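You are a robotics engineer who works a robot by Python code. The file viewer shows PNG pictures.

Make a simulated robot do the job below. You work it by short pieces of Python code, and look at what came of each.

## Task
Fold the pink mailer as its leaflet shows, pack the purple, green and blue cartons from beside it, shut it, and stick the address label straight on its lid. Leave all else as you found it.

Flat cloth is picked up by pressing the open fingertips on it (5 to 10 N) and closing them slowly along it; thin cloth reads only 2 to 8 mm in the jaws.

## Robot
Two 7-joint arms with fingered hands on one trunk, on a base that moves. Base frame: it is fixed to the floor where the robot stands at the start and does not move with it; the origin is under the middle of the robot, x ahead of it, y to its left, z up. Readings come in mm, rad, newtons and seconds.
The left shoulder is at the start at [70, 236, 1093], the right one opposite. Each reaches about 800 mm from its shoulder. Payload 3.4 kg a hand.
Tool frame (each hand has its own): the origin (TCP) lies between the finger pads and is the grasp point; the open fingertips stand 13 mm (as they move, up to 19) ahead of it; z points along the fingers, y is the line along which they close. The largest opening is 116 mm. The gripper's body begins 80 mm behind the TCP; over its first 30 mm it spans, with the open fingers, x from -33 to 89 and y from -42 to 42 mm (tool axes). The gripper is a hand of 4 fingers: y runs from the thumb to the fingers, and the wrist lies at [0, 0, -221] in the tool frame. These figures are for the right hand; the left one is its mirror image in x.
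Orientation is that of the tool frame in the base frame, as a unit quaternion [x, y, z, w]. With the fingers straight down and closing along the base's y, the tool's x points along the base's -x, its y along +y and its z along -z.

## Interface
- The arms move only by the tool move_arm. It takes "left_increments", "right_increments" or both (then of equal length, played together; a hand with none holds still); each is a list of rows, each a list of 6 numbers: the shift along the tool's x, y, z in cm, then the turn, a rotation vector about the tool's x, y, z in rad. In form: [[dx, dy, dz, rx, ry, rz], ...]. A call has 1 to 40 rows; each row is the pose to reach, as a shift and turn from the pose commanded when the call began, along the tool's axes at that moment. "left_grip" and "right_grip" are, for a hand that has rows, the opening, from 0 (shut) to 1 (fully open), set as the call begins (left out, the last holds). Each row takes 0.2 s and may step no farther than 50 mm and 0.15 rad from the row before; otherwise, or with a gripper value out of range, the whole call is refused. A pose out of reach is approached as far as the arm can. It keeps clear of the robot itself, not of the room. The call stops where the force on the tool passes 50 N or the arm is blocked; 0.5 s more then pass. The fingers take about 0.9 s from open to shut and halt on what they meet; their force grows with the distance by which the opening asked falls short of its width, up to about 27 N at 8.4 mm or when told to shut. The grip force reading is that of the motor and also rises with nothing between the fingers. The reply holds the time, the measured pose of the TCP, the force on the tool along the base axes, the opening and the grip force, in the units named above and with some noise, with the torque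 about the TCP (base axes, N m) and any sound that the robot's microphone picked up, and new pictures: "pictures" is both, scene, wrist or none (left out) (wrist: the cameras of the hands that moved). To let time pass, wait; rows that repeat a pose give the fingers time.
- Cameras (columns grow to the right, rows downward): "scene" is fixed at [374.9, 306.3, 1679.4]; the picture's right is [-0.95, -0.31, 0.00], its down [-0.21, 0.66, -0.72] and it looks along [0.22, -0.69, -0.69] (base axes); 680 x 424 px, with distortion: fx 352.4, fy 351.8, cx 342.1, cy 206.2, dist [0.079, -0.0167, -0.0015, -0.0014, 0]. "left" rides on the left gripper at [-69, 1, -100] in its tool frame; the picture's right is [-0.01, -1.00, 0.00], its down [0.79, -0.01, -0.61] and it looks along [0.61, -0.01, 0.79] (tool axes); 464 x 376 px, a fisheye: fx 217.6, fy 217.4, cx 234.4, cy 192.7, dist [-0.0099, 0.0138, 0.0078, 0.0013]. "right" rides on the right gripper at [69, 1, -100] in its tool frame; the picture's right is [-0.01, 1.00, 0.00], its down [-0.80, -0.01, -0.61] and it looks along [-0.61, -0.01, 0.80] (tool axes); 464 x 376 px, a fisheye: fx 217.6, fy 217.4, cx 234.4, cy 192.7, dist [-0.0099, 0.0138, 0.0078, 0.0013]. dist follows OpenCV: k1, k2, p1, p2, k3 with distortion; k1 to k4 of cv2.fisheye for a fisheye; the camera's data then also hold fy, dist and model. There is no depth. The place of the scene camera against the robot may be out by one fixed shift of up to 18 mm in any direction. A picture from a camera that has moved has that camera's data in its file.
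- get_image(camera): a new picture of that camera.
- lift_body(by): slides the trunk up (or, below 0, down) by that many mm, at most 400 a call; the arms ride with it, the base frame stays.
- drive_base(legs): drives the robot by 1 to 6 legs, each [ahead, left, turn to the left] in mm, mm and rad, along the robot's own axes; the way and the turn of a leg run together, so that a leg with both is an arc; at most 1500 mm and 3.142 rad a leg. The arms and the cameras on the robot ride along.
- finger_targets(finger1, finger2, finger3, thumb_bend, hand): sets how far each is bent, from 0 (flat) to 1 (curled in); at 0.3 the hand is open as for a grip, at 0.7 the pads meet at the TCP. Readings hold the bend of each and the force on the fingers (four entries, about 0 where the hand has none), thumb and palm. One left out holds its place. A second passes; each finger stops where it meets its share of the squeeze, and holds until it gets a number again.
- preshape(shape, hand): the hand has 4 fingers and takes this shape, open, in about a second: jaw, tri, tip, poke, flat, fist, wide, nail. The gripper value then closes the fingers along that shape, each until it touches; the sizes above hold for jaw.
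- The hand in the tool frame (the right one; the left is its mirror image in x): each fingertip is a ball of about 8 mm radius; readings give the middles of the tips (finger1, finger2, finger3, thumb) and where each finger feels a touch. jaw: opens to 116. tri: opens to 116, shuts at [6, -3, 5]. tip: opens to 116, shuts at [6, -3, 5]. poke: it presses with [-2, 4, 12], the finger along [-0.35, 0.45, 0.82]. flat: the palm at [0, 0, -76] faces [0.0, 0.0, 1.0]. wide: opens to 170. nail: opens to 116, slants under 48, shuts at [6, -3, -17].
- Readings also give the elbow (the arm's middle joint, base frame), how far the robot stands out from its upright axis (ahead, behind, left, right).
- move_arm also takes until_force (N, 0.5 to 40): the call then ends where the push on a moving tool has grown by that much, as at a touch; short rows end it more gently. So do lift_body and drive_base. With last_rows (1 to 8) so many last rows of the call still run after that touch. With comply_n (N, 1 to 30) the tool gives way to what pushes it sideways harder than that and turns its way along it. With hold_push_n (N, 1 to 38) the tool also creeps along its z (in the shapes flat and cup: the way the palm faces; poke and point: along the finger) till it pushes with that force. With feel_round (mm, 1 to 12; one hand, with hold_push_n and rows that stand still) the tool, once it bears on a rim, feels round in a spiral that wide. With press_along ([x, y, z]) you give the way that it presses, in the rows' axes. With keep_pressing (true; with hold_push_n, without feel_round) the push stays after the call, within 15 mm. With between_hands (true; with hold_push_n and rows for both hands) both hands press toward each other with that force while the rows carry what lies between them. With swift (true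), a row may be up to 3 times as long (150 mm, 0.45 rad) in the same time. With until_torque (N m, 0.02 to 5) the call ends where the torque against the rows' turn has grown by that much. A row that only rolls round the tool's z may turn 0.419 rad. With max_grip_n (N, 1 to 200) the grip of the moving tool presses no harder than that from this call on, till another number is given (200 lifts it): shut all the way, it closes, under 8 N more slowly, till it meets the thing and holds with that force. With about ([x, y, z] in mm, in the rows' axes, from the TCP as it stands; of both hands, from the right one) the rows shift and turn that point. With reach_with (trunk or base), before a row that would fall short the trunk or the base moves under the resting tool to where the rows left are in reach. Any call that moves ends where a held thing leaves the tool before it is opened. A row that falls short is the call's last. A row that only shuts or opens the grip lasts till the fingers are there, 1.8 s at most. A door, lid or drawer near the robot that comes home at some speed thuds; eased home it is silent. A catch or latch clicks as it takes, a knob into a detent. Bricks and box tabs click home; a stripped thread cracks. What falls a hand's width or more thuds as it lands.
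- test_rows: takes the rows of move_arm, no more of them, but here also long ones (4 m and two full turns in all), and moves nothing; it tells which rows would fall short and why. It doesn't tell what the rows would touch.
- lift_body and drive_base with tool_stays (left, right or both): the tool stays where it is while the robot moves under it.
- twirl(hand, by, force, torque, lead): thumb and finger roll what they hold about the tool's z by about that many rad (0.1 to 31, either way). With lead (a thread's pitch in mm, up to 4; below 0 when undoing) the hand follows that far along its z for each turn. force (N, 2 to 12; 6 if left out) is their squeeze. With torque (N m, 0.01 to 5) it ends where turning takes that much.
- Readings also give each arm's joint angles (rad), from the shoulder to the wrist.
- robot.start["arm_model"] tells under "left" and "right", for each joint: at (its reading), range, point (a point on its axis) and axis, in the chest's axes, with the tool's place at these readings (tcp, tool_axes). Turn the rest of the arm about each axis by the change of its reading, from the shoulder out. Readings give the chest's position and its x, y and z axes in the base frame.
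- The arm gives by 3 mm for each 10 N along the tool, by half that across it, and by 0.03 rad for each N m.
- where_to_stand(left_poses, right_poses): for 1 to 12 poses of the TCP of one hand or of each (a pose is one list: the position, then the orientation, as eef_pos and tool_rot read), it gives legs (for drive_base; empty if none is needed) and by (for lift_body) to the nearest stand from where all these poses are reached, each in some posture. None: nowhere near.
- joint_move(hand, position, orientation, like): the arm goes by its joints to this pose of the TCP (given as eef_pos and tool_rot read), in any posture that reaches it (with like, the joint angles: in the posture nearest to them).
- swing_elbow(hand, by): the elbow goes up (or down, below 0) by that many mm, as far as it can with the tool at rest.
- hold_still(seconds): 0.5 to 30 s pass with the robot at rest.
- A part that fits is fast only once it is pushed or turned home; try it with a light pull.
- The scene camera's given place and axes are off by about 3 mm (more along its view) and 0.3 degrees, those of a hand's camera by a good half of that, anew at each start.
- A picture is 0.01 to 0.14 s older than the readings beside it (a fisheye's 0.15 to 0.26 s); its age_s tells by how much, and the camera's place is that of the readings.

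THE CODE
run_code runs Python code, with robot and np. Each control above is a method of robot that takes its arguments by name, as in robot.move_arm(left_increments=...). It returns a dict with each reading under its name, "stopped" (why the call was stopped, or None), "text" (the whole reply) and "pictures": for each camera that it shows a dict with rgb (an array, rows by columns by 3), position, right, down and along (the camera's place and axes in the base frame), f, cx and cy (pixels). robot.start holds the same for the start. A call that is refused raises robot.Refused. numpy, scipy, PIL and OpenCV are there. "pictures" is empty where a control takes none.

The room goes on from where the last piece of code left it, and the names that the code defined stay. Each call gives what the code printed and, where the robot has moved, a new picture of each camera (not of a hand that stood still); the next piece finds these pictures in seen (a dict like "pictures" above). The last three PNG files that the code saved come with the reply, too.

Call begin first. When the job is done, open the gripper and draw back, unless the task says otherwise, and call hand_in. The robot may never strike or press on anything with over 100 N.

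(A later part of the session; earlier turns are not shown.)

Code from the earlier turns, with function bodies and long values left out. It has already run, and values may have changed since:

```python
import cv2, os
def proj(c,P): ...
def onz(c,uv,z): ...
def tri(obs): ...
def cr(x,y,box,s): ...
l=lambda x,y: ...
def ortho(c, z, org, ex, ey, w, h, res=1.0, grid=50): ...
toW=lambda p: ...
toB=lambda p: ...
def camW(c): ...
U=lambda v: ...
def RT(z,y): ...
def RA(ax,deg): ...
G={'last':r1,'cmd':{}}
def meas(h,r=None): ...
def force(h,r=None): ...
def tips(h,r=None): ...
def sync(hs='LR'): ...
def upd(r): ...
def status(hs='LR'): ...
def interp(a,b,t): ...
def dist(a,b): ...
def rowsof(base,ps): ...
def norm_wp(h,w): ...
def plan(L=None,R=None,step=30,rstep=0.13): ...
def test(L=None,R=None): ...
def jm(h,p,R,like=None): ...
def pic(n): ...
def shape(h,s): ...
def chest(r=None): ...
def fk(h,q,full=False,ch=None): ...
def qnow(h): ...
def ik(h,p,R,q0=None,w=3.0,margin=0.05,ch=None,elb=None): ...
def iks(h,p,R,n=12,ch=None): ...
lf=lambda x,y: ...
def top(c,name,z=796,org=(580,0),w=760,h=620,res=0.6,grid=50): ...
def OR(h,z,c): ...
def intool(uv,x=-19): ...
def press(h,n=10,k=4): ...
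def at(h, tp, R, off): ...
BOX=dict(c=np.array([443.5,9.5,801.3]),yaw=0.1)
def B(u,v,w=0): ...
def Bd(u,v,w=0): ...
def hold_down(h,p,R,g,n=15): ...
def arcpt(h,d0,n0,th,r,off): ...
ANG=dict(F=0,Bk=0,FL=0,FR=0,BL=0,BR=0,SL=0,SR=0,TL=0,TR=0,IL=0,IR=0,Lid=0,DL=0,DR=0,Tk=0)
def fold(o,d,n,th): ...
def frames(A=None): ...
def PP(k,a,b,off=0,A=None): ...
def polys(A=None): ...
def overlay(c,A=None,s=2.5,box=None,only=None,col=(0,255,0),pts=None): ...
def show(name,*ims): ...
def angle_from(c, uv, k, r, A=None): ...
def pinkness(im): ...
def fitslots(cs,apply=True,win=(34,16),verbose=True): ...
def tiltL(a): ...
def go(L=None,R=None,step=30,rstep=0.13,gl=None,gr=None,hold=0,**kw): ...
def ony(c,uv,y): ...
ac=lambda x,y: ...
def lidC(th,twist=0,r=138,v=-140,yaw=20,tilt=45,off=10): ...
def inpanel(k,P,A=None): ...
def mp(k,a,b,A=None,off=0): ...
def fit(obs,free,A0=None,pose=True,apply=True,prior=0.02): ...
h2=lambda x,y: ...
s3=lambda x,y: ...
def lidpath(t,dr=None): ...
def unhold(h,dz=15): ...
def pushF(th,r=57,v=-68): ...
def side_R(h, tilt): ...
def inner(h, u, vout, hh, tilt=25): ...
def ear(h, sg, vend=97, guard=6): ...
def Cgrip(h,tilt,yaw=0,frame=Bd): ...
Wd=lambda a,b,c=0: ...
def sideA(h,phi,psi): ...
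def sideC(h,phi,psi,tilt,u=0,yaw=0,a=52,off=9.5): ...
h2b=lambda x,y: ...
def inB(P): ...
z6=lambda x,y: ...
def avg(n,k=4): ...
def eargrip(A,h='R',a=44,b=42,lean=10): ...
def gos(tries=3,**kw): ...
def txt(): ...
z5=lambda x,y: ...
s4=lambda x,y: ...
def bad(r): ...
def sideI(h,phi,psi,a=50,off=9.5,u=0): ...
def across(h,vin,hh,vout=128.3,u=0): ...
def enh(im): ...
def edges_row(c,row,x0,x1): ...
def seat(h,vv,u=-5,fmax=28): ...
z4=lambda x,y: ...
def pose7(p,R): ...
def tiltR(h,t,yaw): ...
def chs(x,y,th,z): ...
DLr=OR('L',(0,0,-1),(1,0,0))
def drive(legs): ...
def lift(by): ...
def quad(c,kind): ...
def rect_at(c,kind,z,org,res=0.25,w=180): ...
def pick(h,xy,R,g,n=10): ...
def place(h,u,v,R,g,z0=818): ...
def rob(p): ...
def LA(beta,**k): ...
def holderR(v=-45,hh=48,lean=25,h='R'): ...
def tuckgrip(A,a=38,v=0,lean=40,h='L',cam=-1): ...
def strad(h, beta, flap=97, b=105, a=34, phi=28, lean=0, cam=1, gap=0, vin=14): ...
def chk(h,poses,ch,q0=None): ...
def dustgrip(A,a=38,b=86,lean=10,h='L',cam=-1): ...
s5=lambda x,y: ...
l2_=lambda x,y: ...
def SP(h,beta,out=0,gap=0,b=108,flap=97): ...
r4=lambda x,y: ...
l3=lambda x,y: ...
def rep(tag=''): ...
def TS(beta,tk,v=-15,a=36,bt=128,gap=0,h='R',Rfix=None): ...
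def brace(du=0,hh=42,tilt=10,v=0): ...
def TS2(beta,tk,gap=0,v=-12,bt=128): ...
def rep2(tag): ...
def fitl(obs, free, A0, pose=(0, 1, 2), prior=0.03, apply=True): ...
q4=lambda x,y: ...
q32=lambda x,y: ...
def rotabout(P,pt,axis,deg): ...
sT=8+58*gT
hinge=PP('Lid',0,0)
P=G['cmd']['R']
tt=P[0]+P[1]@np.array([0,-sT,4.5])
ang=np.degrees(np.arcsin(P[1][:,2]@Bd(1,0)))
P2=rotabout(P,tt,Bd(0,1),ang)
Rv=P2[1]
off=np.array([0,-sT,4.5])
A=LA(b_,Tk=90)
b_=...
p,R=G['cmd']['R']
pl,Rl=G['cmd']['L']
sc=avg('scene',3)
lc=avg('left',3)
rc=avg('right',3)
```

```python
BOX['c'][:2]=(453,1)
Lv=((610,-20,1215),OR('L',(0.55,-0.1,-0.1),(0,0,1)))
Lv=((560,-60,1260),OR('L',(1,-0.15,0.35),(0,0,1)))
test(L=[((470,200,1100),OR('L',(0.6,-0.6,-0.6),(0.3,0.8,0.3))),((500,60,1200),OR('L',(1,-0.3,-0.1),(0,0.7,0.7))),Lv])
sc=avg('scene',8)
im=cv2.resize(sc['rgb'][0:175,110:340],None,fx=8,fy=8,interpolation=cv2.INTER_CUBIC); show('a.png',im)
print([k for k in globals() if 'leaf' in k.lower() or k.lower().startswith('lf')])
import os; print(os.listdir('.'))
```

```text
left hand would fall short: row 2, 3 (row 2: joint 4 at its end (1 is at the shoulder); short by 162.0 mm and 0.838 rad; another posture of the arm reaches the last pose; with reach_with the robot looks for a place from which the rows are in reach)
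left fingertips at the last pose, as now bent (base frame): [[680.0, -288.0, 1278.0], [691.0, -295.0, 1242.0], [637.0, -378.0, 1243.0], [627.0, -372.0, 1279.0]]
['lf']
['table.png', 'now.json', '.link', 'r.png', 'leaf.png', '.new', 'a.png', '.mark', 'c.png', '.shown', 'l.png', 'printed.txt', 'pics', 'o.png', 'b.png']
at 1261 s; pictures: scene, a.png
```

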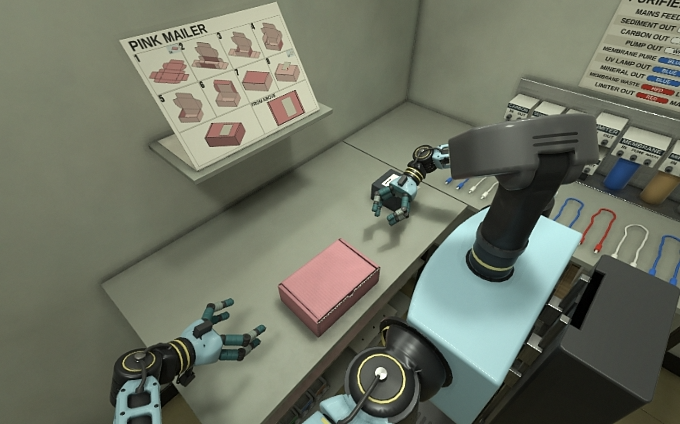

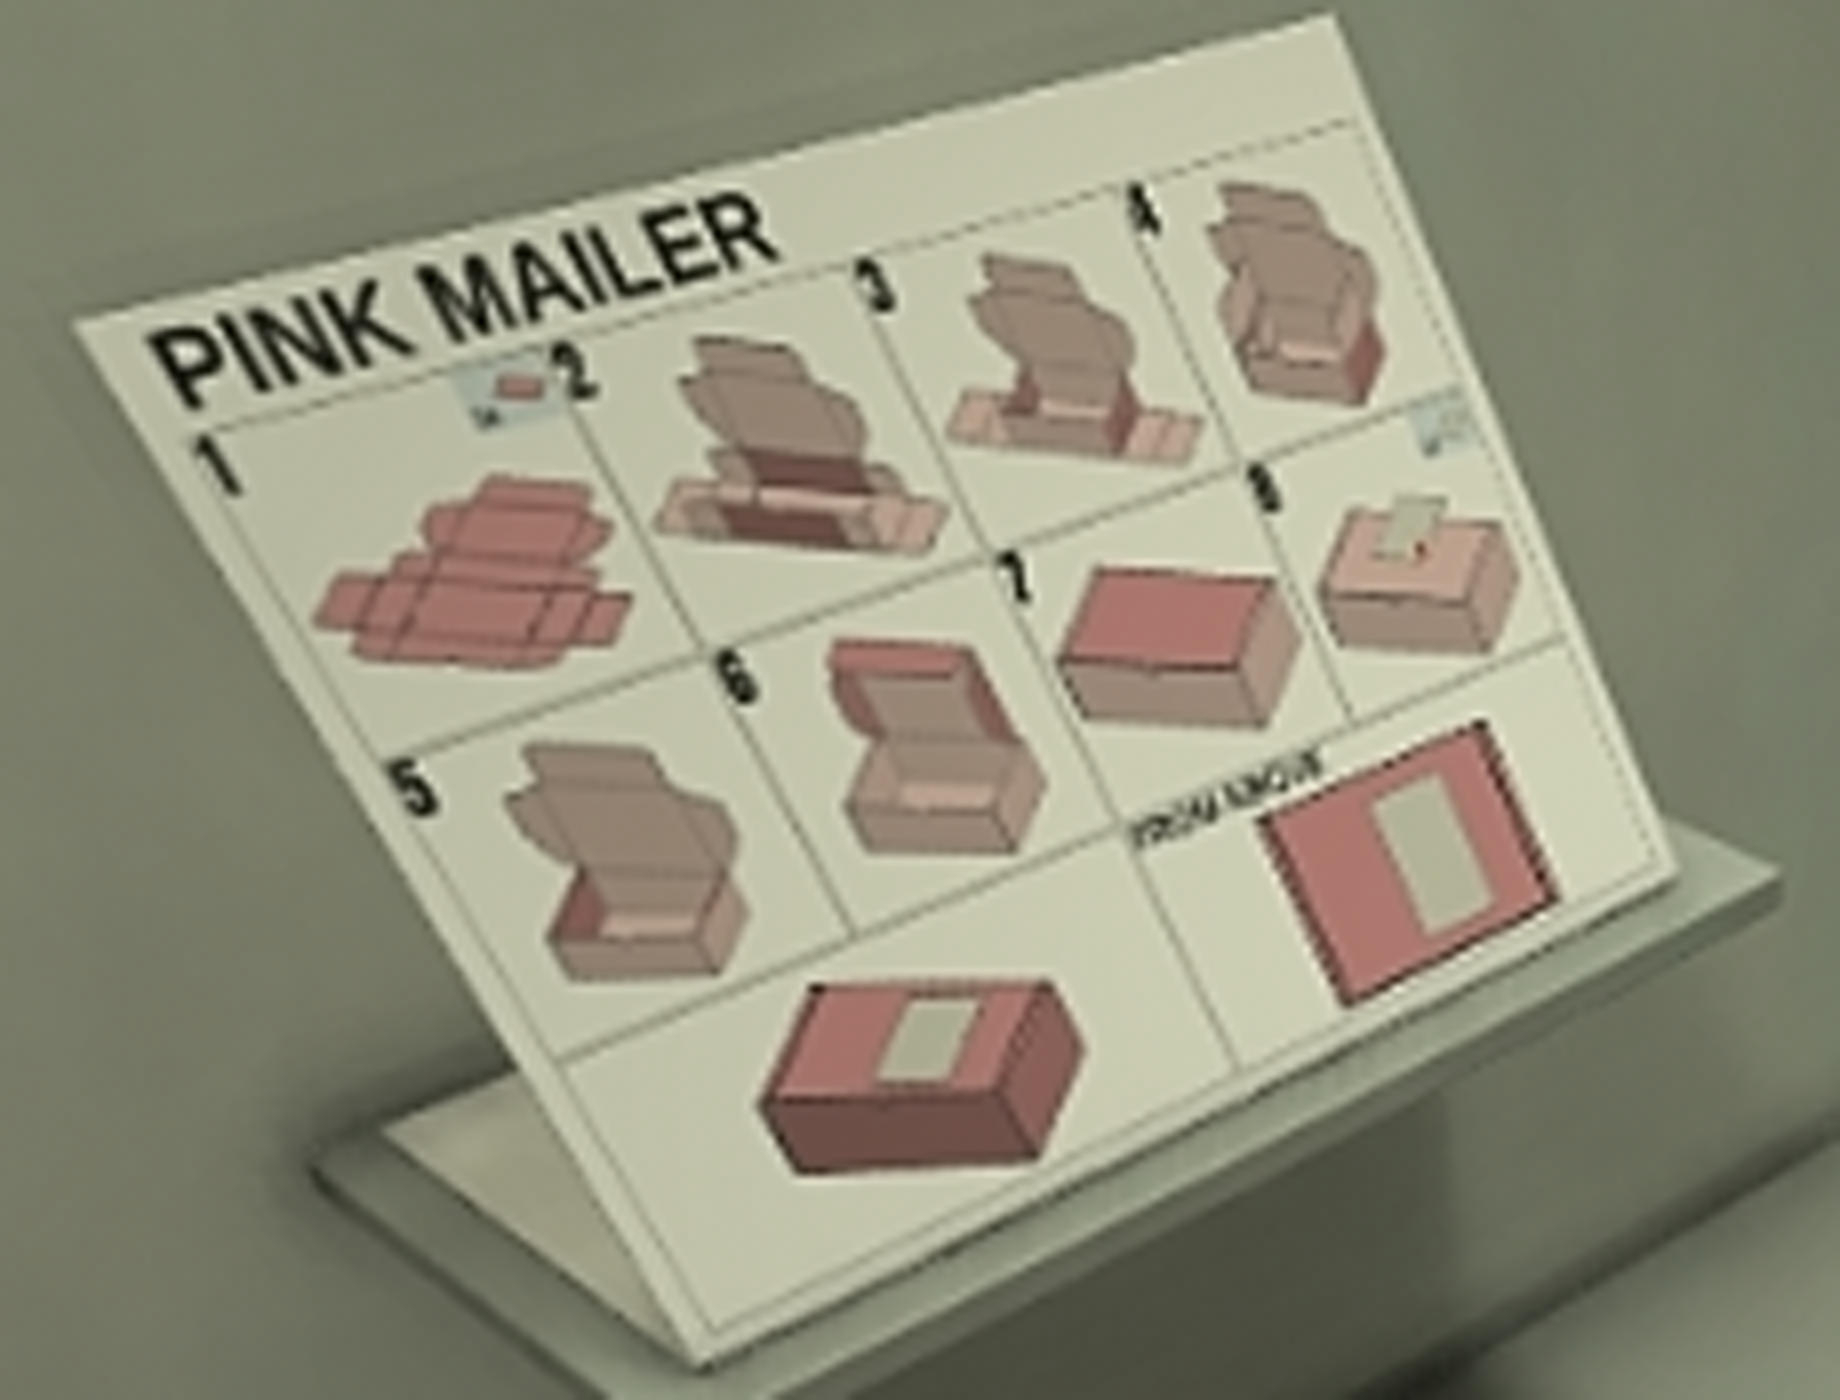

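```python
src=np.float32([(1258,818),(1487,720),(1560,900),(1345,1008)]); dst=np.float32([(79,120),(79,-120),(-79,-120),(-79,120)])
Hh=cv2.getPerspectiveTransform(src,dst)
lab=cv2.perspectiveTransform(np.float32([[(1368,795),(1437,768),(1497,908),(1430,940)]]),Hh)[0]; print(lab,lab.mean(0))
sync('LR')
gos(L=((440,300,990),DLr),step=25)
# right hand: look at the label from the front-left, then from above
V1=((440,-330,935),OR('R',(0.55,-0.6,-0.55),(0,0,1)))
V2=((490,-440,945),tiltR('R',15,0))
test(R=[((430,-260,960),OR('R',(0.1,0.2,-1),(1,-1,0))),V2])
test(R=[((430,-260,960),OR('R',(0.1,0.2,-1),(1,-1,0))),((440,-300,950),tiltR('R',15,-30)),V1])
```

```text
[[ 62.3  18.4]
 [ 60.1 -54.1]
 [-61.5 -55.4]
 [-60.7  19.3]] [  0. -18.]
every row is in reach
right fingertips at the last pose, as now bent (base frame): [[443.0, -682.0, 945.0], [409.0, -667.0, 936.0], [431.0, -618.0, 936.0], [463.0, -632.0, 946.0]]
right hand would fall short: row 3 (row 3: joint 4 at its end (1 is at the shoulder); short by 19.0 mm and 0.489 rad; the last pose is in reach with the trunk moved by 50.0 mm; with reach_with the robot looks for a place from which the rows are in reach)
right fingertips at the last pose, as now bent (base frame): [[414.0, -551.0, 948.0], [407.0, -531.0, 917.0], [458.0, -513.0, 917.0], [464.0, -533.0, 947.0]]
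at 1265 s; pictures: scene, left
```

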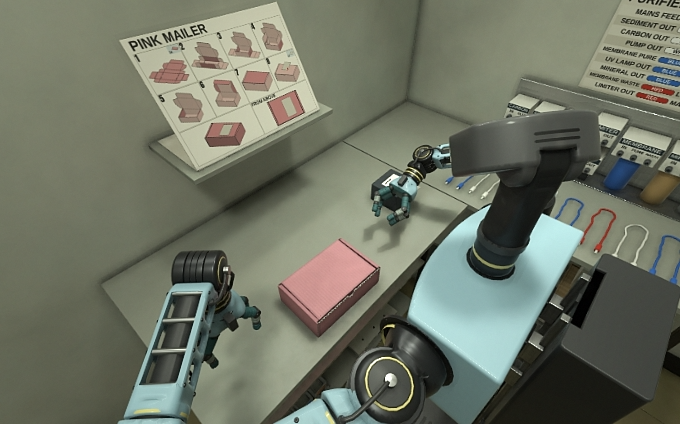

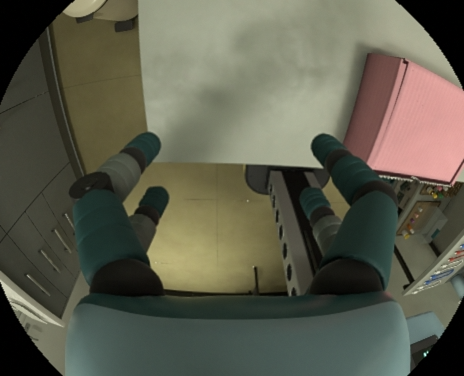

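```python
gos(R=[((430,-260,970),OR('R',(0.1,0.2,-1),(1,-1,0))),((480,-380,950),tiltR('R',15,0))],gr=1,step=25,hold=2); ra=avg('right',3)
gos(R=((500,-490,935),tiltR('R',10,0)),step=20,hold=2); rb=avg('right',3)
gos(R=((520,-442,915),tiltR('R',5,0)),step=20,hold=2); rc=avg('right',3); status('R')
show('a.png',*[top(c,None,z=872,org=(530,-443),w=150,h=190,res=0.25,grid=20) for c in (ra,rb,rc)])
```

```text
R p [ 521.2 -442.3  913.9] z [0.09, -0.0, -1.0] y [0.01, -1.0, 0.0] F [-0.8  0.2  0.9] w 116.0 ff [0.1, 0.0, 0.1, 0.0, 0.0, 0.1] q [1.56, 1.38, -1.68, 1.65, -1.61, 1.37, -1.3] elb [ 203.6 -492.7 1171.1] err [ 1.2 -0.3 -1.1]
at 1272 s; pictures: scene, right, a.png
```

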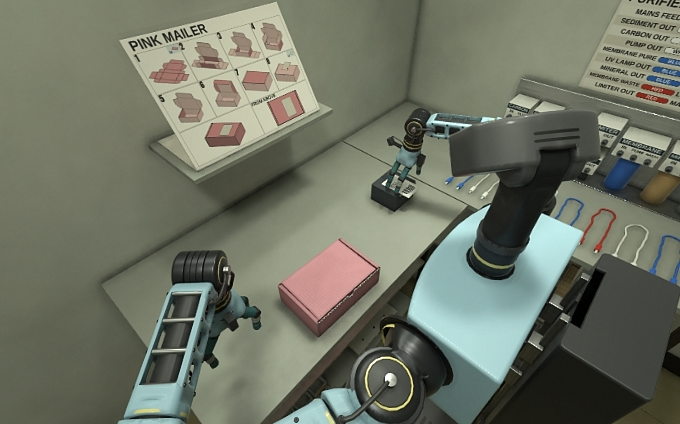

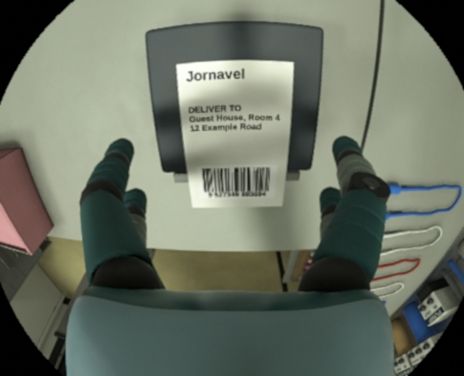

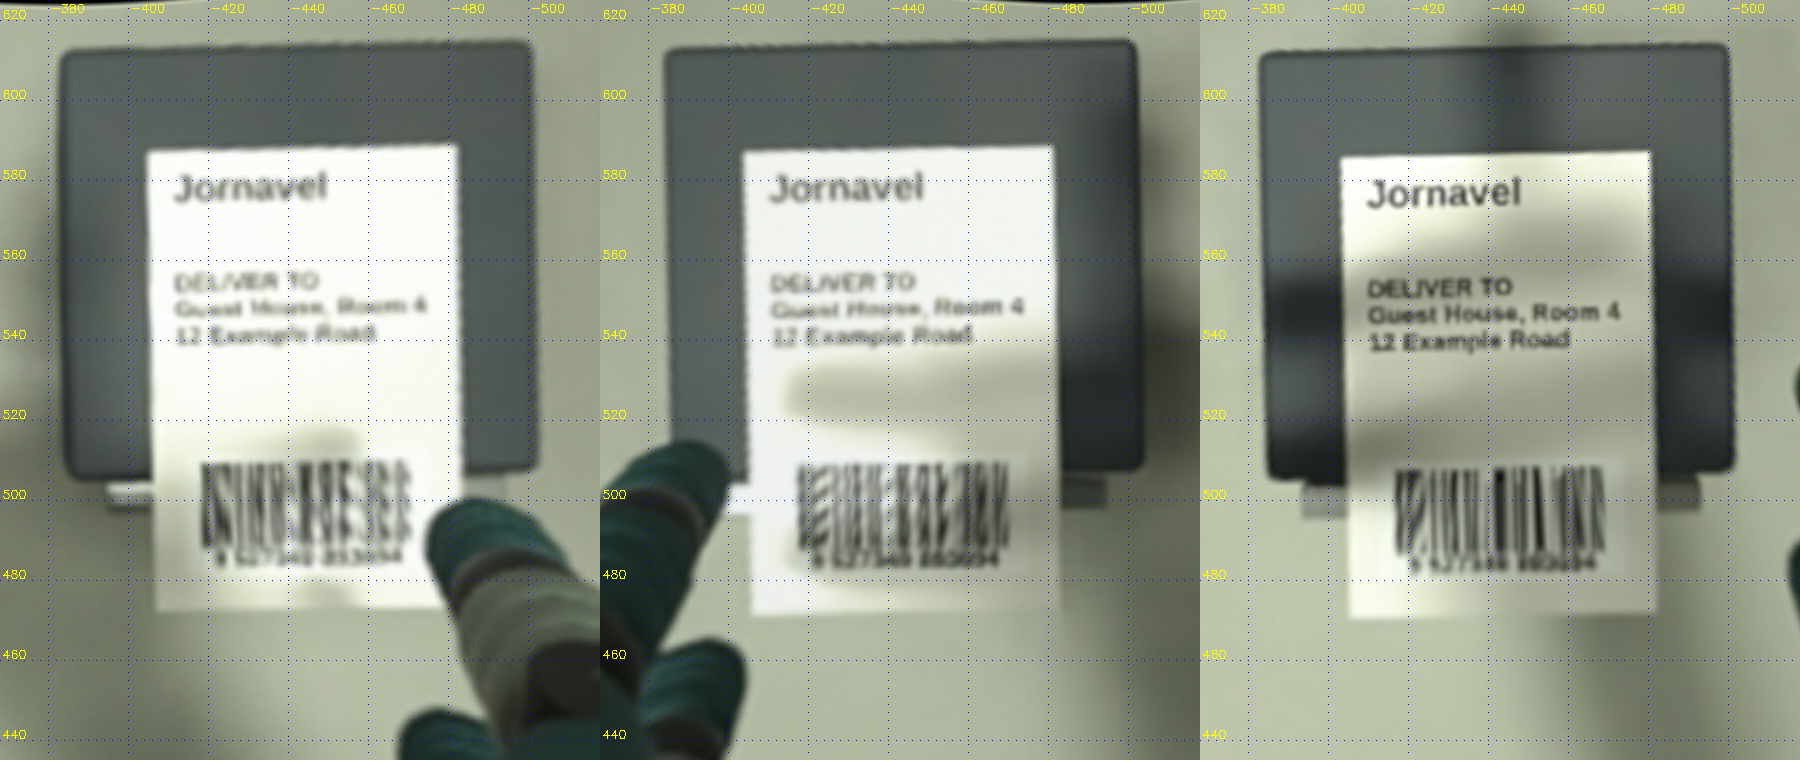

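```python
def HR(t,yaw,cam):
    t,y=np.radians(t),np.radians(yaw); d=np.array([np.cos(y),np.sin(y),0]); s=np.array([-np.sin(y),np.cos(y),0])
    return OR('R',d*np.cos(t)-np.array([0,0,np.sin(t)]),cam*s)
for bx,by in ((49,0),(0,0),(-50,0),(-50,-100),(-100,0)):
  for cam in (-1,1):
    print('base',bx,by,'cam',cam)
    chk('R',[((430,-443,880),HR(8,1,cam)),((480,-443,872),HR(8,1,cam)),((400,-250,930),HR(20,0,cam)),((410,-17,925),HR(27,-2,cam))],chs(bx,by,0,1170),q0=np.array([0.8,1.2,-0.8,2.2,-1.5,0.8,0.]))
```

```text
base 49 0 cam -1
   [ 430 -443  880] z [ 1.   0.  -0.1] err 0.0 q [ 0.4  1.8 -1.6  2.1 -1.4 -1.1 -0.3] elb [ 107. -509. 1191.]
   [ 480 -443  872] z [ 1.   0.  -0.1] err 0.0 q [ 0.5  1.6 -1.5  2.  -1.4 -1.  -0.4] elb [ 120. -510. 1166.]
   [ 400 -250  930] z [ 0.9  0.  -0.3] err 54.7 q [ 1.2  1.3 -2.5  2.4 -1.1 -1.5 -1. ] elb [ 185. -496. 1119.]
   [410 -17 925] z [ 0.9 -0.  -0.5] err 0.0 q [ 0.5  0.3 -1.5  2.3 -0.6 -1.9 -1.8] elb [ 253. -300.  941.]
base 49 0 cam 1
   [ 430 -443  880] z [ 1.   0.  -0.1] err 27.6 q [ 1.8  2.3 -2.5  2.1 -2.4 -0.3 -2.9] elb [ -46. -448. 1109.]
   [ 480 -443  872] z [ 1.   0.  -0.1] err 42.3 q [ 1.8  2.1 -2.5  2.  -2.2 -0.3 -2.9] elb [  11. -484. 1122.]
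   [ 400 -250  930] z [ 0.9  0.  -0.3] err 90.2 q [ 1.7  2.3 -2.5  2.4 -2.4 -0.1 -2.9] elb [ -43. -455. 1131.]
   [410 -17 925] z [ 0.9 -0.  -0.5] err 140.8 q [-0.4  0.3 -0.3  2.4 -2.8  0.8 -2.9] elb [  38. -321.  921.]
base 0 0 cam -1
   [ 430 -443  880] z [ 1.   0.  -0.1] err 0.0 q [ 0.4  1.7 -1.4  2.  -1.4 -1.  -0.4] elb [  70. -510. 1174.]
   [ 480 -443  872] z [ 1.   0.  -0.1] err 0.0 q [ 0.4  1.6 -1.4  1.9 -1.3 -0.8 -0.4] elb [  86. -508. 1145.]
   [ 400 -250  930] z [ 0.9  0.  -0.3] err 39.7 q [ 1.4  1.3 -2.5  2.4 -0.8 -1.3 -1. ] elb [ 150. -495. 1136.]
   [410 -17 925] z [ 0.9 -0.  -0.5] err 0.0 q [ 1.   0.4 -1.8  2.2 -0.1 -1.9 -1.4] elb [ 293. -304. 1030.]
base 0 0 cam 1
   [ 430 -443  880] z [ 1.   0.  -0.1] err 38.3 q [ 1.9  2.1 -2.5  2.  -2.2 -0.3 -2.9] elb [ -49. -477. 1114.]
   [ 480 -443  872] z [ 1.   0.  -0.1] err 49.2 q [ 1.7  1.7 -2.5  1.7 -1.9 -0.6 -2.9] elb [  53. -508. 1147.]
   [ 400 -250  930] z [ 0.9  0.  -0.3] err 82.1 q [ 1.9  2.1 -2.5  2.4 -2.8  0.2 -2.3] elb [ -39. -481. 1109.]
   [410 -17 925] z [ 0.9 -0.  -0.5] err 0.0 q [ 1.6  0.2 -2.1  2.2 -2.8  1.9 -0.9] elb [ 342. -253. 1157.]
base -50 0 cam -1
   [ 430 -443  880] z [ 1.   0.  -0.1] err 0.0 q [ 0.3  1.6 -1.3  1.9 -1.3 -0.8 -0.4] elb [  34. -509. 1151.]
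   [ 480 -443  872] z [ 1.   0.  -0.1] err 0.0 q [ 0.4  1.4 -1.2  1.7 -1.3 -0.7 -0.4] elb [  52. -502. 1118.]
   [ 400 -250  930] z [ 0.9  0.  -0.3] err 13.7 q [ 1.7  1.3 -2.5  2.4 -0.5 -1.2 -1.1] elb [ 113. -492. 1157.]
   [410 -17 925] z [ 0.9 -0.  -0.5] err 0.0 q [ 1.4  0.3 -1.9  2.1  0.2 -1.8 -1.2] elb [ 279. -296. 1110.]
base -50 0 cam 1
   [ 430 -443  880] z [ 1.   0.  -0.1] err 47.4 q [ 1.7  1.8 -2.5  1.8 -2.  -0.5 -2.9] elb [ -13. -506. 1142.]
   [ 480 -443  872] z [ 1.   0.  -0.1] err 0.0 q [-0.4  0.8  0.1  1.7 -2.6 -0.1 -2.9] elb [ -33. -428.  982.]
   [ 400 -250  930] z [ 0.9  0.  -0.3] err 35.6 q [-0.6  0.5  0.2  2.4 -2.8  0.6 -2.9] elb [ -91. -357.  950.]
   [410 -17 925] z [ 0.9 -0.  -0.5] err 0.0 q [ 1.6  0.2 -2.1  2.1 -2.8  1.7 -1. ] elb [ 291. -268. 1169.]
base -50 -100 cam -1
   [ 430 -443  880] z [ 1.   0.  -0.1] err 0.0 q [ 0.2  1.4 -1.2  2.1 -1.1 -0.9 -0.8] elb [  44. -602. 1113.]
   [ 480 -443  872] z [ 1.   0.  -0.1] err 0.0 q [ 0.3  1.3 -1.1  1.9 -1.  -0.8 -0.9] elb [  62. -592. 1083.]
   [ 400 -250  930] z [ 0.9  0.  -0.3] err 1.0 q [ 1.8  0.6 -2.5  2.4 -0.1 -1.6 -0.9] elb [ 249. -482. 1193.]
   [410 -17 925] z [ 0.9 -0.  -0.5] err 0.0 q [ 1.5 -0.1 -2.   1.8  0.4 -1.7 -1.1] elb [ 286. -283. 1139.]
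base -50 -100 cam 1
   [ 430 -443  880] z [ 1.   0.  -0.1] err 84.8 q [ 2.   2.  -2.5  2.2 -2.8  0.1 -2.3] elb [ -67. -589. 1108.]
   [ 480 -443  872] z [ 1.   0.  -0.1] err 99.3 q [ 2.   1.7 -2.5  2.  -2.8  0.2 -2.1] elb [   8. -608. 1141.]
   [ 400 -250  930] z [ 0.9  0.  -0.3] err 31.7 q [ 2.   0.3 -2.5  2.4 -2.8  1.6 -0.7] elb [ 271. -406. 1250.]
   [410 -17 925] z [ 0.9 -0.  -0.5] err 0.0 q [ 1.7 -0.2 -2.1  1.8 -2.5  1.6 -0.9] elb [ 280. -254. 1195.]
base -100 0 cam -1
   [ 430 -443  880] z [ 1.   0.  -0.1] err 0.0 q [ 0.3  1.5 -1.1  1.8 -1.3 -0.7 -0.4] elb [  -2. -504. 1121.]
   [ 480 -443  872] z [ 1.   0.  -0.1] err 0.0 q [ 0.4  1.3 -1.1  1.6 -1.3 -0.5 -0.5] elb [  21. -491. 1085.]
   [ 400 -250  930] z [ 0.9  0.  -0.3] err 0.0 q [ 0.6  1.3 -1.2  2.3 -0.3 -1.  -1.5] elb [  29. -492. 1095.]
   [410 -17 925] z [ 0.9 -0.  -0.5] err 0.0 q [ 0.8  0.4 -1.3  2.  -0.2 -1.6 -1.8] elb [ 155. -306.  982.]
base -100 0 cam 1
   [ 430 -443  880] z [ 1.   0.  -0.1] err 0.0 q [-0.4  0.8  0.2  1.8 -2.8 -0.  -2.7] elb [ -85. -428.  982.]
   [ 480 -443  872] z [ 1.   0.  -0.1] err 0.0 q [-0.2  0.8 -0.   1.6 -2.8 -0.  -2.7] elb [ -35. -427.  974.]
   [ 400 -250  930] z [ 0.9  0.  -0.3] err 33.7 q [-0.3  0.5  0.1  2.3 -2.8  0.8 -2.9] elb [ -89. -358.  931.]
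   [410 -17 925] z [ 0.9 -0.  -0.5] err 0.0 q [ 1.6  0.2 -2.1  2.  -2.8  1.5 -1. ] elb [ 240. -276. 1173.]
at 1272 s; pictures: none, as the robot has not moved
```

```python
gos(R=((520,-442,980),tiltR('R',5,0)),gr=0.5,step=25)
drive([[-155,0,-0.01]]); status()
RL=HR(8,1.1,-1)
wp=[((390,-443,975),OR('R',(0.2,0,-1),(0.7,-0.7,0))),((400,-443,955),HR(50,0,-1)),((400,-443,915),HR(20,0,-1)),((410,-444,884),RL)]
test(R=wp+[((479,-443,873),RL),((470,-443,900),RL),((400,-330,940),HR(20,0,-1)),((400,-150,950),HR(27,-2,-1)),((410,-17,925),HR(27,-2,-1))])
```

```text
base in W [-106.4    3.7] -0.006 None
L p [289.3 293.9 992.3] z [0.0, -0.0, -1.0] y [0.01, 1.0, -0.0] F [ 0.3 -0.3  0.9] w 85.6 ff [0.0, 0.0, 0.0, 0.1, 0.1, 0.1] q [1.7, 1.33, -1.58, 2.14, -1.48, 1.65, -0.76] elb [  60.8  498.2 1189.4] err [0. 0. 0.]
R p [ 361.9 -447.1  979.8] z [0.09, -0.0, -1.0] y [-0.0, -1.0, 0.0] F [-0.1  0.5  0. ] w 57.6 ff [0.0, 0.0, 0.0, 0.1, 0.0, 0.0] q [1.65, 1.38, -1.58, 1.65, -1.58, 1.55, -1.31] elb [  39.5 -495.1 1179.7] err [0. 0. 0.]
right hand would fall short: row 8, 9 (row 8: the arm would meet the robot's body; short by 138.0 mm and 0.105 rad; another posture of the arm reaches the last pose; with reach_with the robot looks for a place from which the rows are in reach)
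right fingertips at the last pose, as now bent (base frame): [[516.0, -241.0, 889.0], [534.0, -208.0, 890.0], [563.0, -222.0, 955.0], [548.0, -255.0, 955.0]]
at 1275 s; pictures: scene, right, left
```

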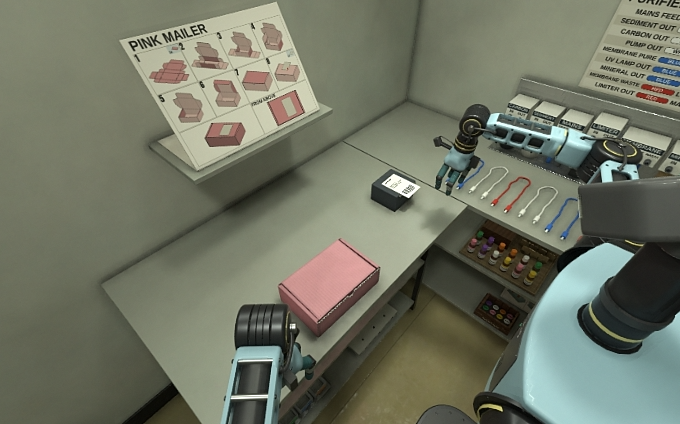

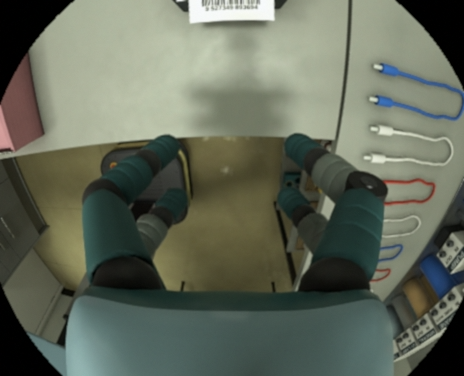

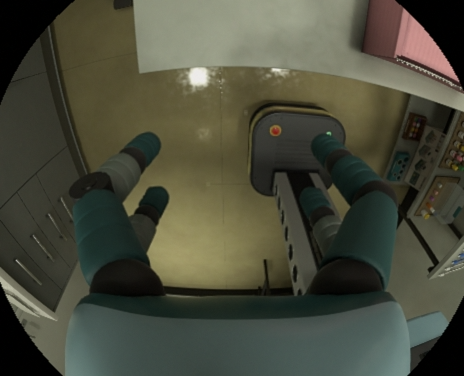

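```python
r=gos(R=wp,gr=0.25,step=20,hold=2); status('R')
rc=avg('right',3)
LP=lambda z:[(471.3,-405,z),(472.8,-482,z),(587.6,-481,z),(586.2,-403.5,z)]
show('a.png',overlay(rc,None,5,(130,60,340,300),only=[],pts=LP(872)))
print(G['last']['text'].split('right_joint')[1][:400])
test(R=[((479,-443,873),RL),((470,-443,900),RL),((420,-330,940),HR(20,0,-1)),((410,-150,950),HR(27,-2,-1)),((410,-17,925),HR(27,-2,-1))])
```

```text
R p [ 410.9 -443.2  883.8] z [0.99, 0.02, -0.14] y [-0.14, -0.0, -0.99] F [ 0.  -0.3 -0.9] w 27.8 ff [0.0, 0.1, 0.0, 0.0, 0.0, 0.0] q [-0.52, 0.87, 0.15, 1.79, -1.94, -0.14, -0.33] elb [ -97.3 -444.3 1015.5] err [ 0.9  0.8 -0.2]
 angles: [-0.525, 0.874, 0.154, 1.791, -1.939, -0.136, -0.328]
right_elbow: [-102.4, -410.6, 1015.5]
right joints allow a turn about the tool's z of: [3.491, -3.491]
trunk travel left (down, up): [-683.0, 257.0]
robot x, y, heading: [73.8, 1.4, -0.432]
stands out: [537.0, 263.0, 560.0, 542.0]
chest position: [76.1, -0.7, 1176.6]
chest axes: [[0.9082, -0.4185, -0.0014], [0.4185, 0.9082, 0.0], [0.00
every row is in reach
right fingertips at the last pose, as now bent (base frame): [[523.0, -244.0, 901.0], [540.0, -210.0, 901.0], [558.0, -219.0, 941.0], [542.0, -253.0, 942.0]]
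at 1282 s; pictures: scene, right, a.png
```

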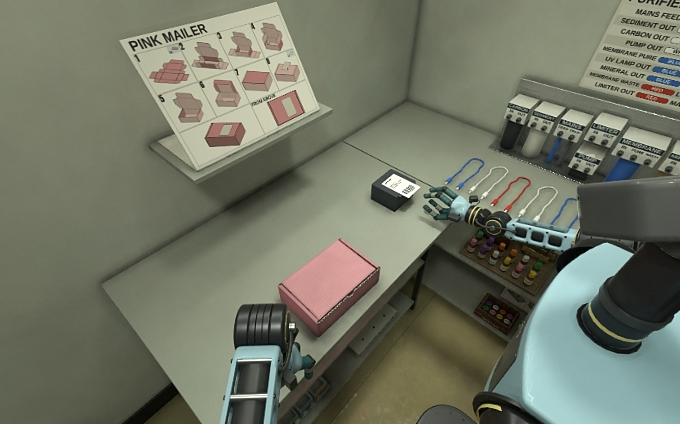

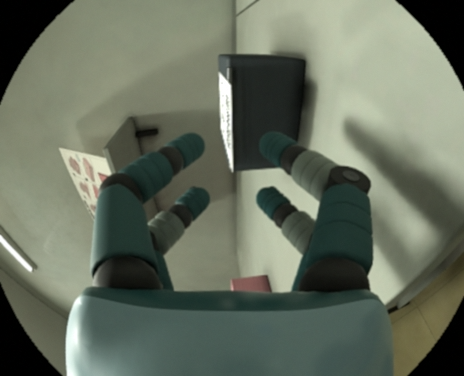

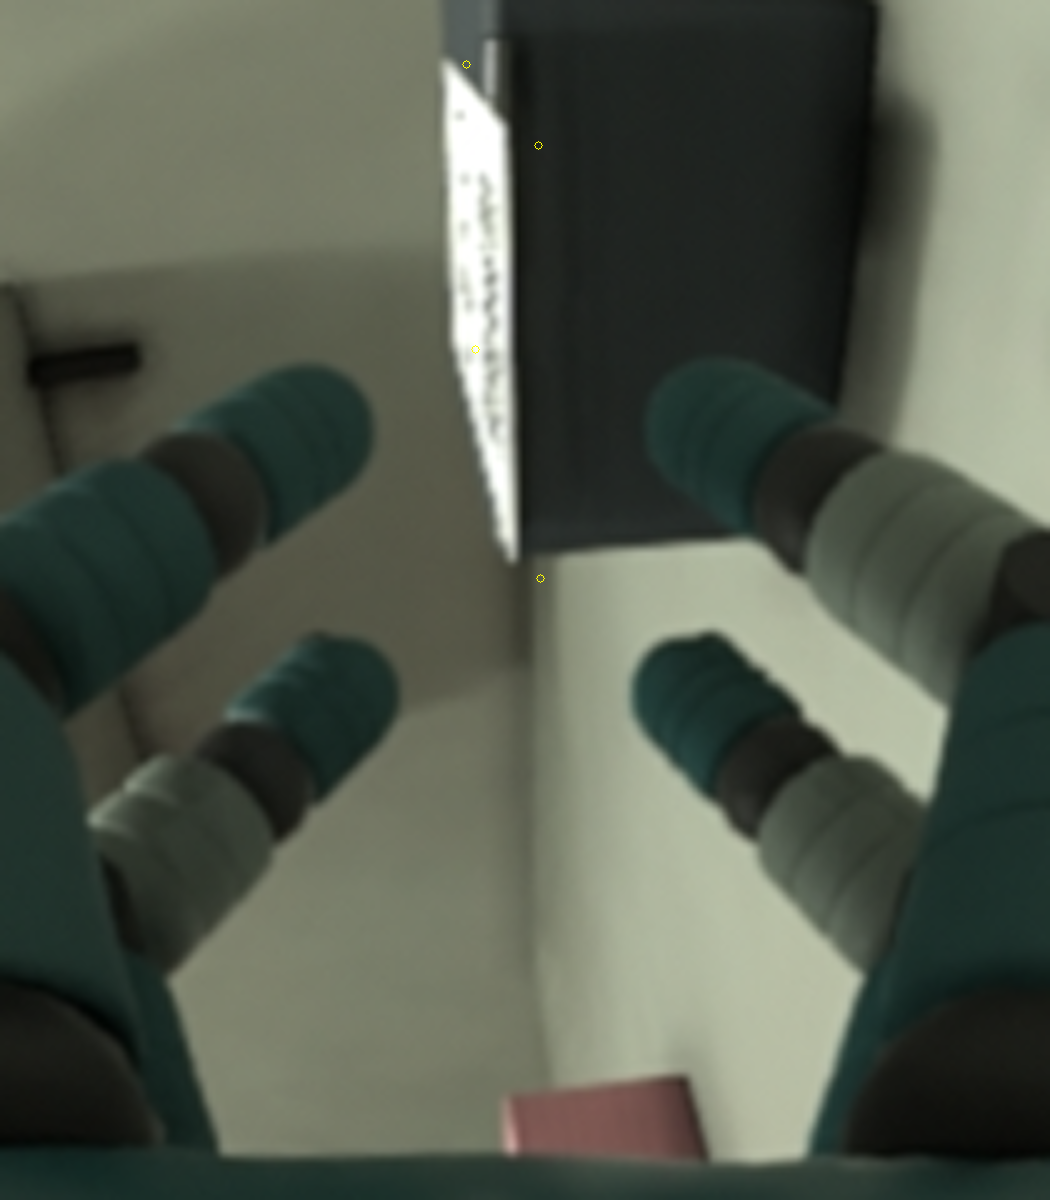

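```python
r=go(R=((455,-444,878),RL),step=8,until_force=2.5,hold=1)
r=go(R=((477,-444,876.5),RL),step=4,until_force=2.5,hold=2); status('R'); print(np.round(tips('R'),1))
rc=avg('right',3)
show('a.png',overlay(rc,None,6,(150,20,320,240),only=[],pts=np.vstack([LP(876),tips('R')])))
```

```text
R p [ 478.8 -442.8  876.7] z [0.99, 0.02, -0.14] y [-0.14, -0.0, -0.99] F [ 0.3  0.5 -0.2] w 27.8 ff [0.0, 0.0, 0.1, 0.0, 0.0, 0.0] q [-0.14, 0.88, -0.11, 1.56, -1.94, -0.1, -0.32] elb [ -35.1 -440.7  994.8] err [1.8 1.2 0.2]
[[ 480.9 -461.   853.3]
 [ 480.  -423.4  853.5]
 [ 486.3 -424.2  897.8]
 [ 487.1 -461.5  898.3]]
at 1286 s; pictures: scene, right, a.png
```

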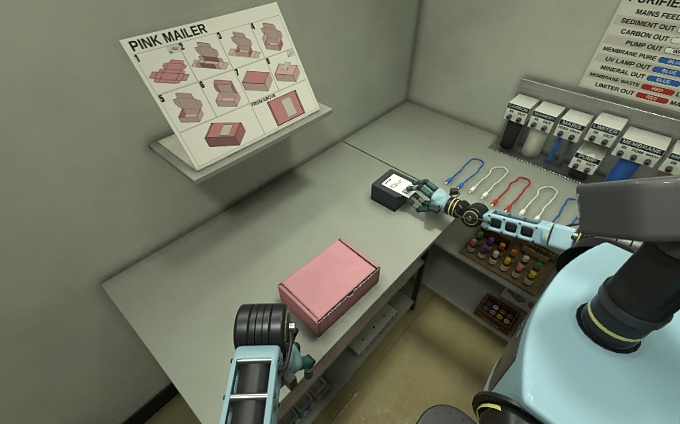

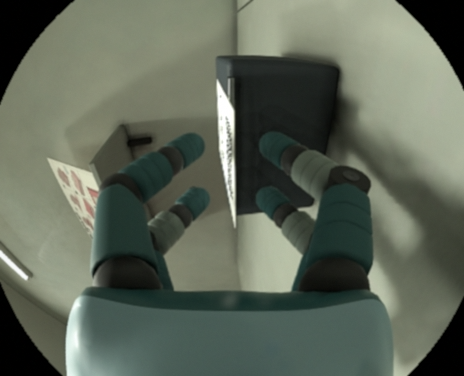

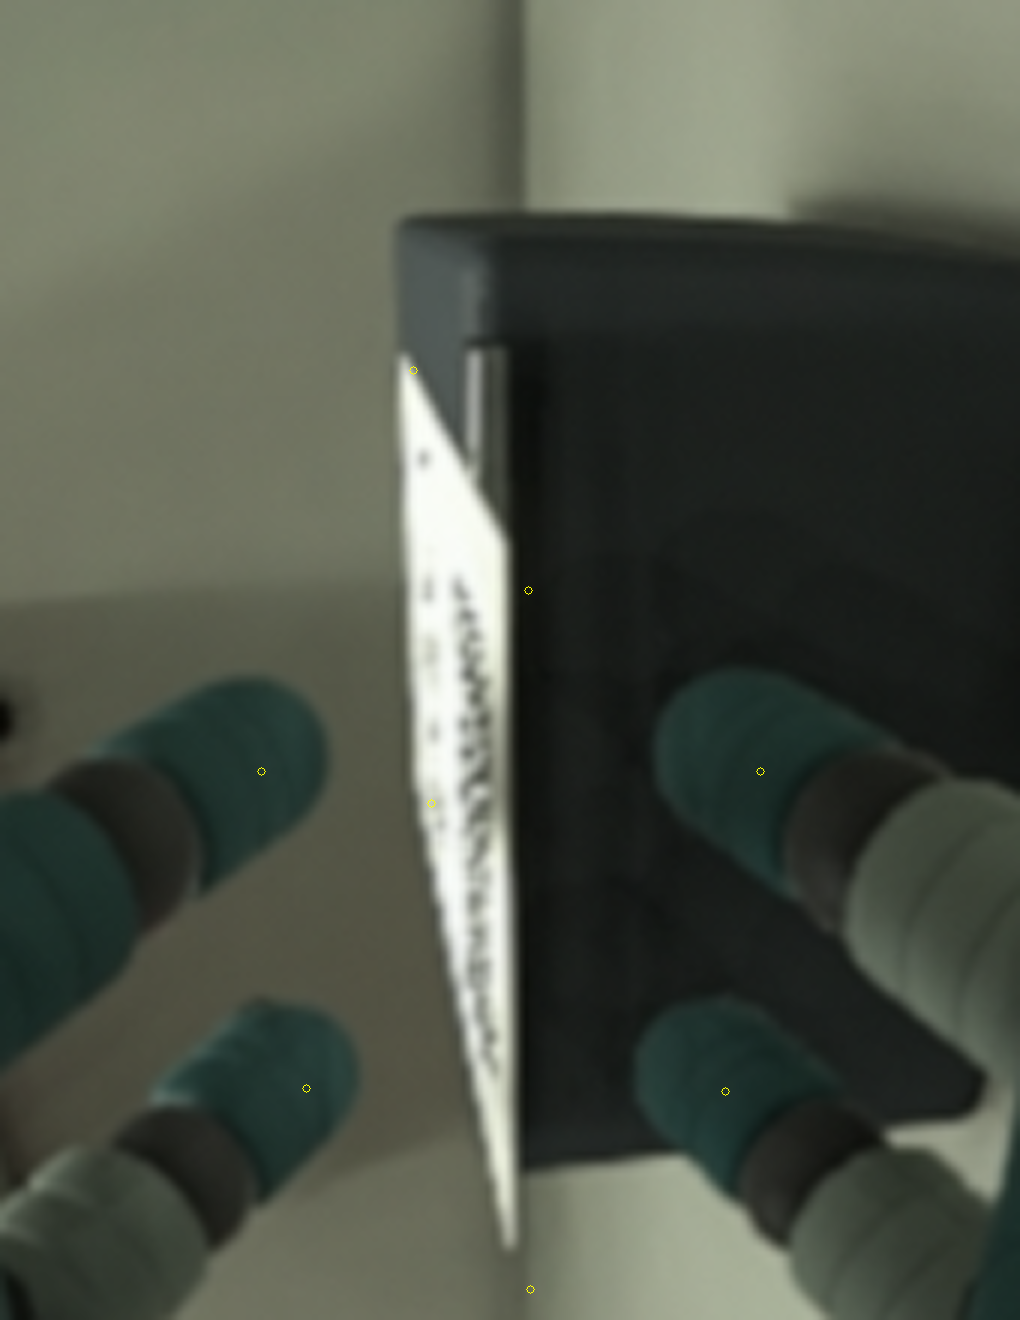

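```python
r=go(R=((478.5,-444,876.7),RL),step=2,until_force=2.5,hold=1)
r=gos(R=G['cmd']['R'],gr=0,hold=12,max_grip_n=7); status('R'); print(np.round(tips('R'),1), G['last']['right_finger_force'])
c1=avg('right',2)
p,R=G['cmd']['R']
r=go(R=(p+np.array([-3,0,6]),R),step=1.5,until_force=4,hold=2); status('R')
c2=avg('right',2)
show('a.png',overlay(c1,None,5,(150,20,320,240),only=[]),overlay(c2,None,5,(150,20,320,240),only=[]))
```

```text
R p [ 480.4 -442.4  878.1] z [0.99, 0.02, -0.14] y [-0.14, -0.0, -0.99] F [ 0.6 -0.1  1.3] w 0.0 ff [5.9, 4.9, 4.4, 0.0, 8.1, 0.1] q [-0.14, 0.87, -0.11, 1.56, -1.94, -0.1, -0.33] elb [ -32.8 -439.4  995.3] err [1.9 1.6 1.4]
[[ 484.1 -461.8  871. ]
 [ 483.1 -423.5  870.6]
 [ 485.4 -423.6  883.4]
 [ 486.7 -459.7  882.5]] 6.9
R p [ 476.8 -443.8  880.2] z [0.99, 0.02, -0.14] y [-0.14, 0.0, -0.99] F [ 0.2 -0.7 -0.2] w 0.0 ff [6.4, 5.6, 5.0, 0.0, 6.9, 0.0] q [-0.16, 0.87, -0.07, 1.58, -1.94, -0.08, -0.34] elb [ -37.  -440.7  995.5] err [ 1.3  0.2 -2.5]
at 1292 s; pictures: scene, right, a.png
```

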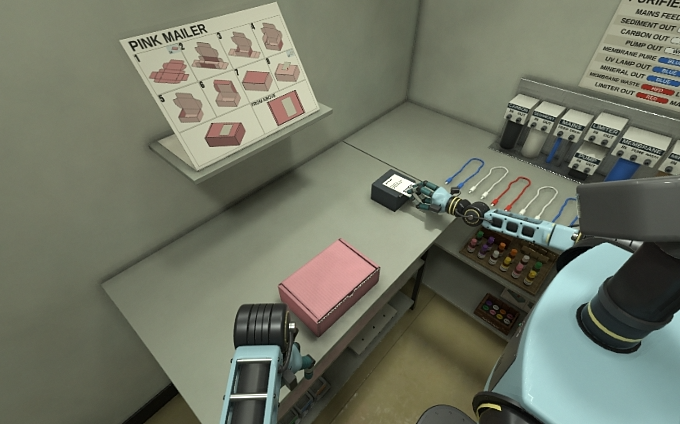

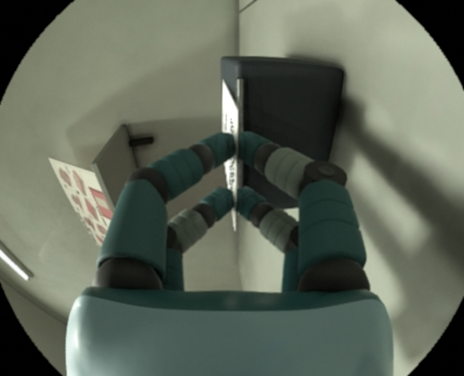

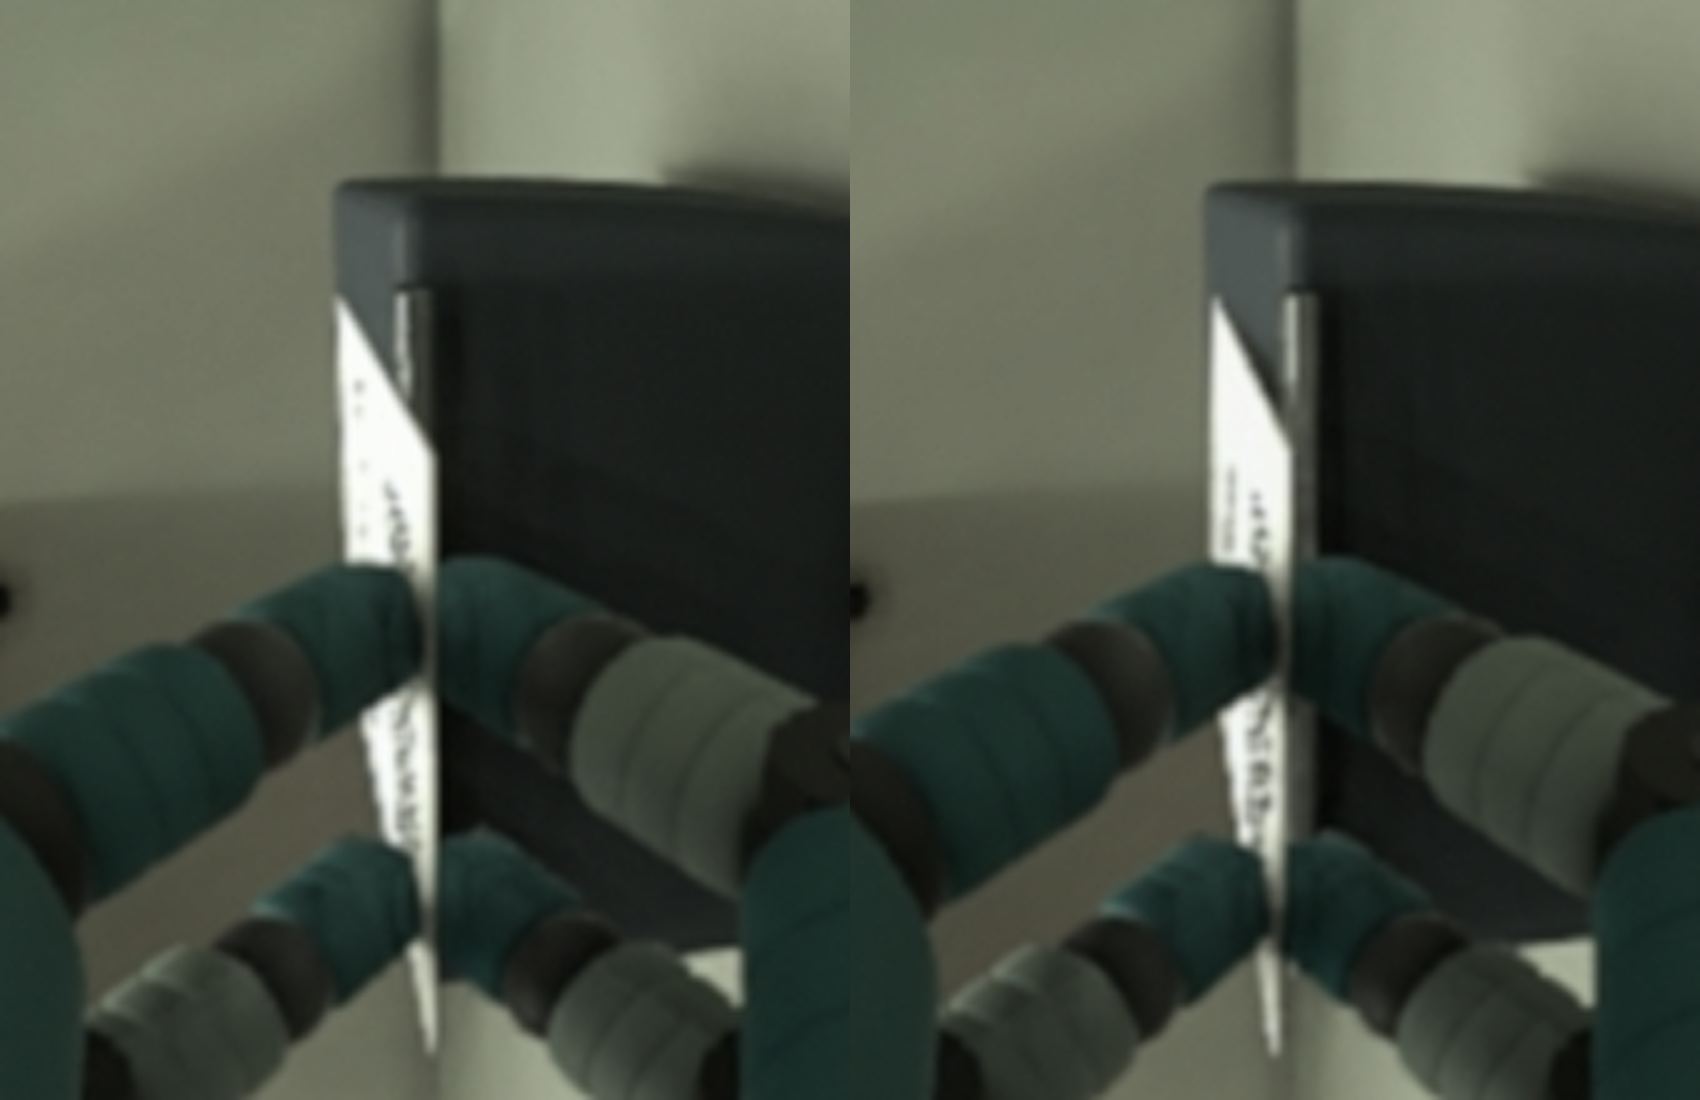

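```python
r=go(R=(p+np.array([-6,0,20]),R),step=3,until_force=4,hold=1); print(force('R'))
r=go(R=(p+np.array([-15,0,50]),R),step=6,until_force=4,hold=3); status('R')
c2=avg('right',2); sc=avg('scene',2)
show('a.png',overlay(c2,None,5,(150,20,320,240),only=[]),overlay(sc,None,9,(360,150,460,230),only=[]))
```

```text
[-0.7 -0.6  0.4]
R p [ 465.4 -443.   926.1] z [0.99, 0.02, -0.14] y [-0.14, -0.0, -0.99] F [-0.4  0.1  0.6] w 0.0 ff [7.3, 5.3, 5.2, 0.0, 7.5, 0.0] q [-0.24, 0.7, 0.21, 1.75, -2.04, 0.18, -0.38] elb [ -56.6 -413.4  970.8] err [ 1.9  1.  -0.6]
at 1295 s; pictures: scene, right, a.png
```

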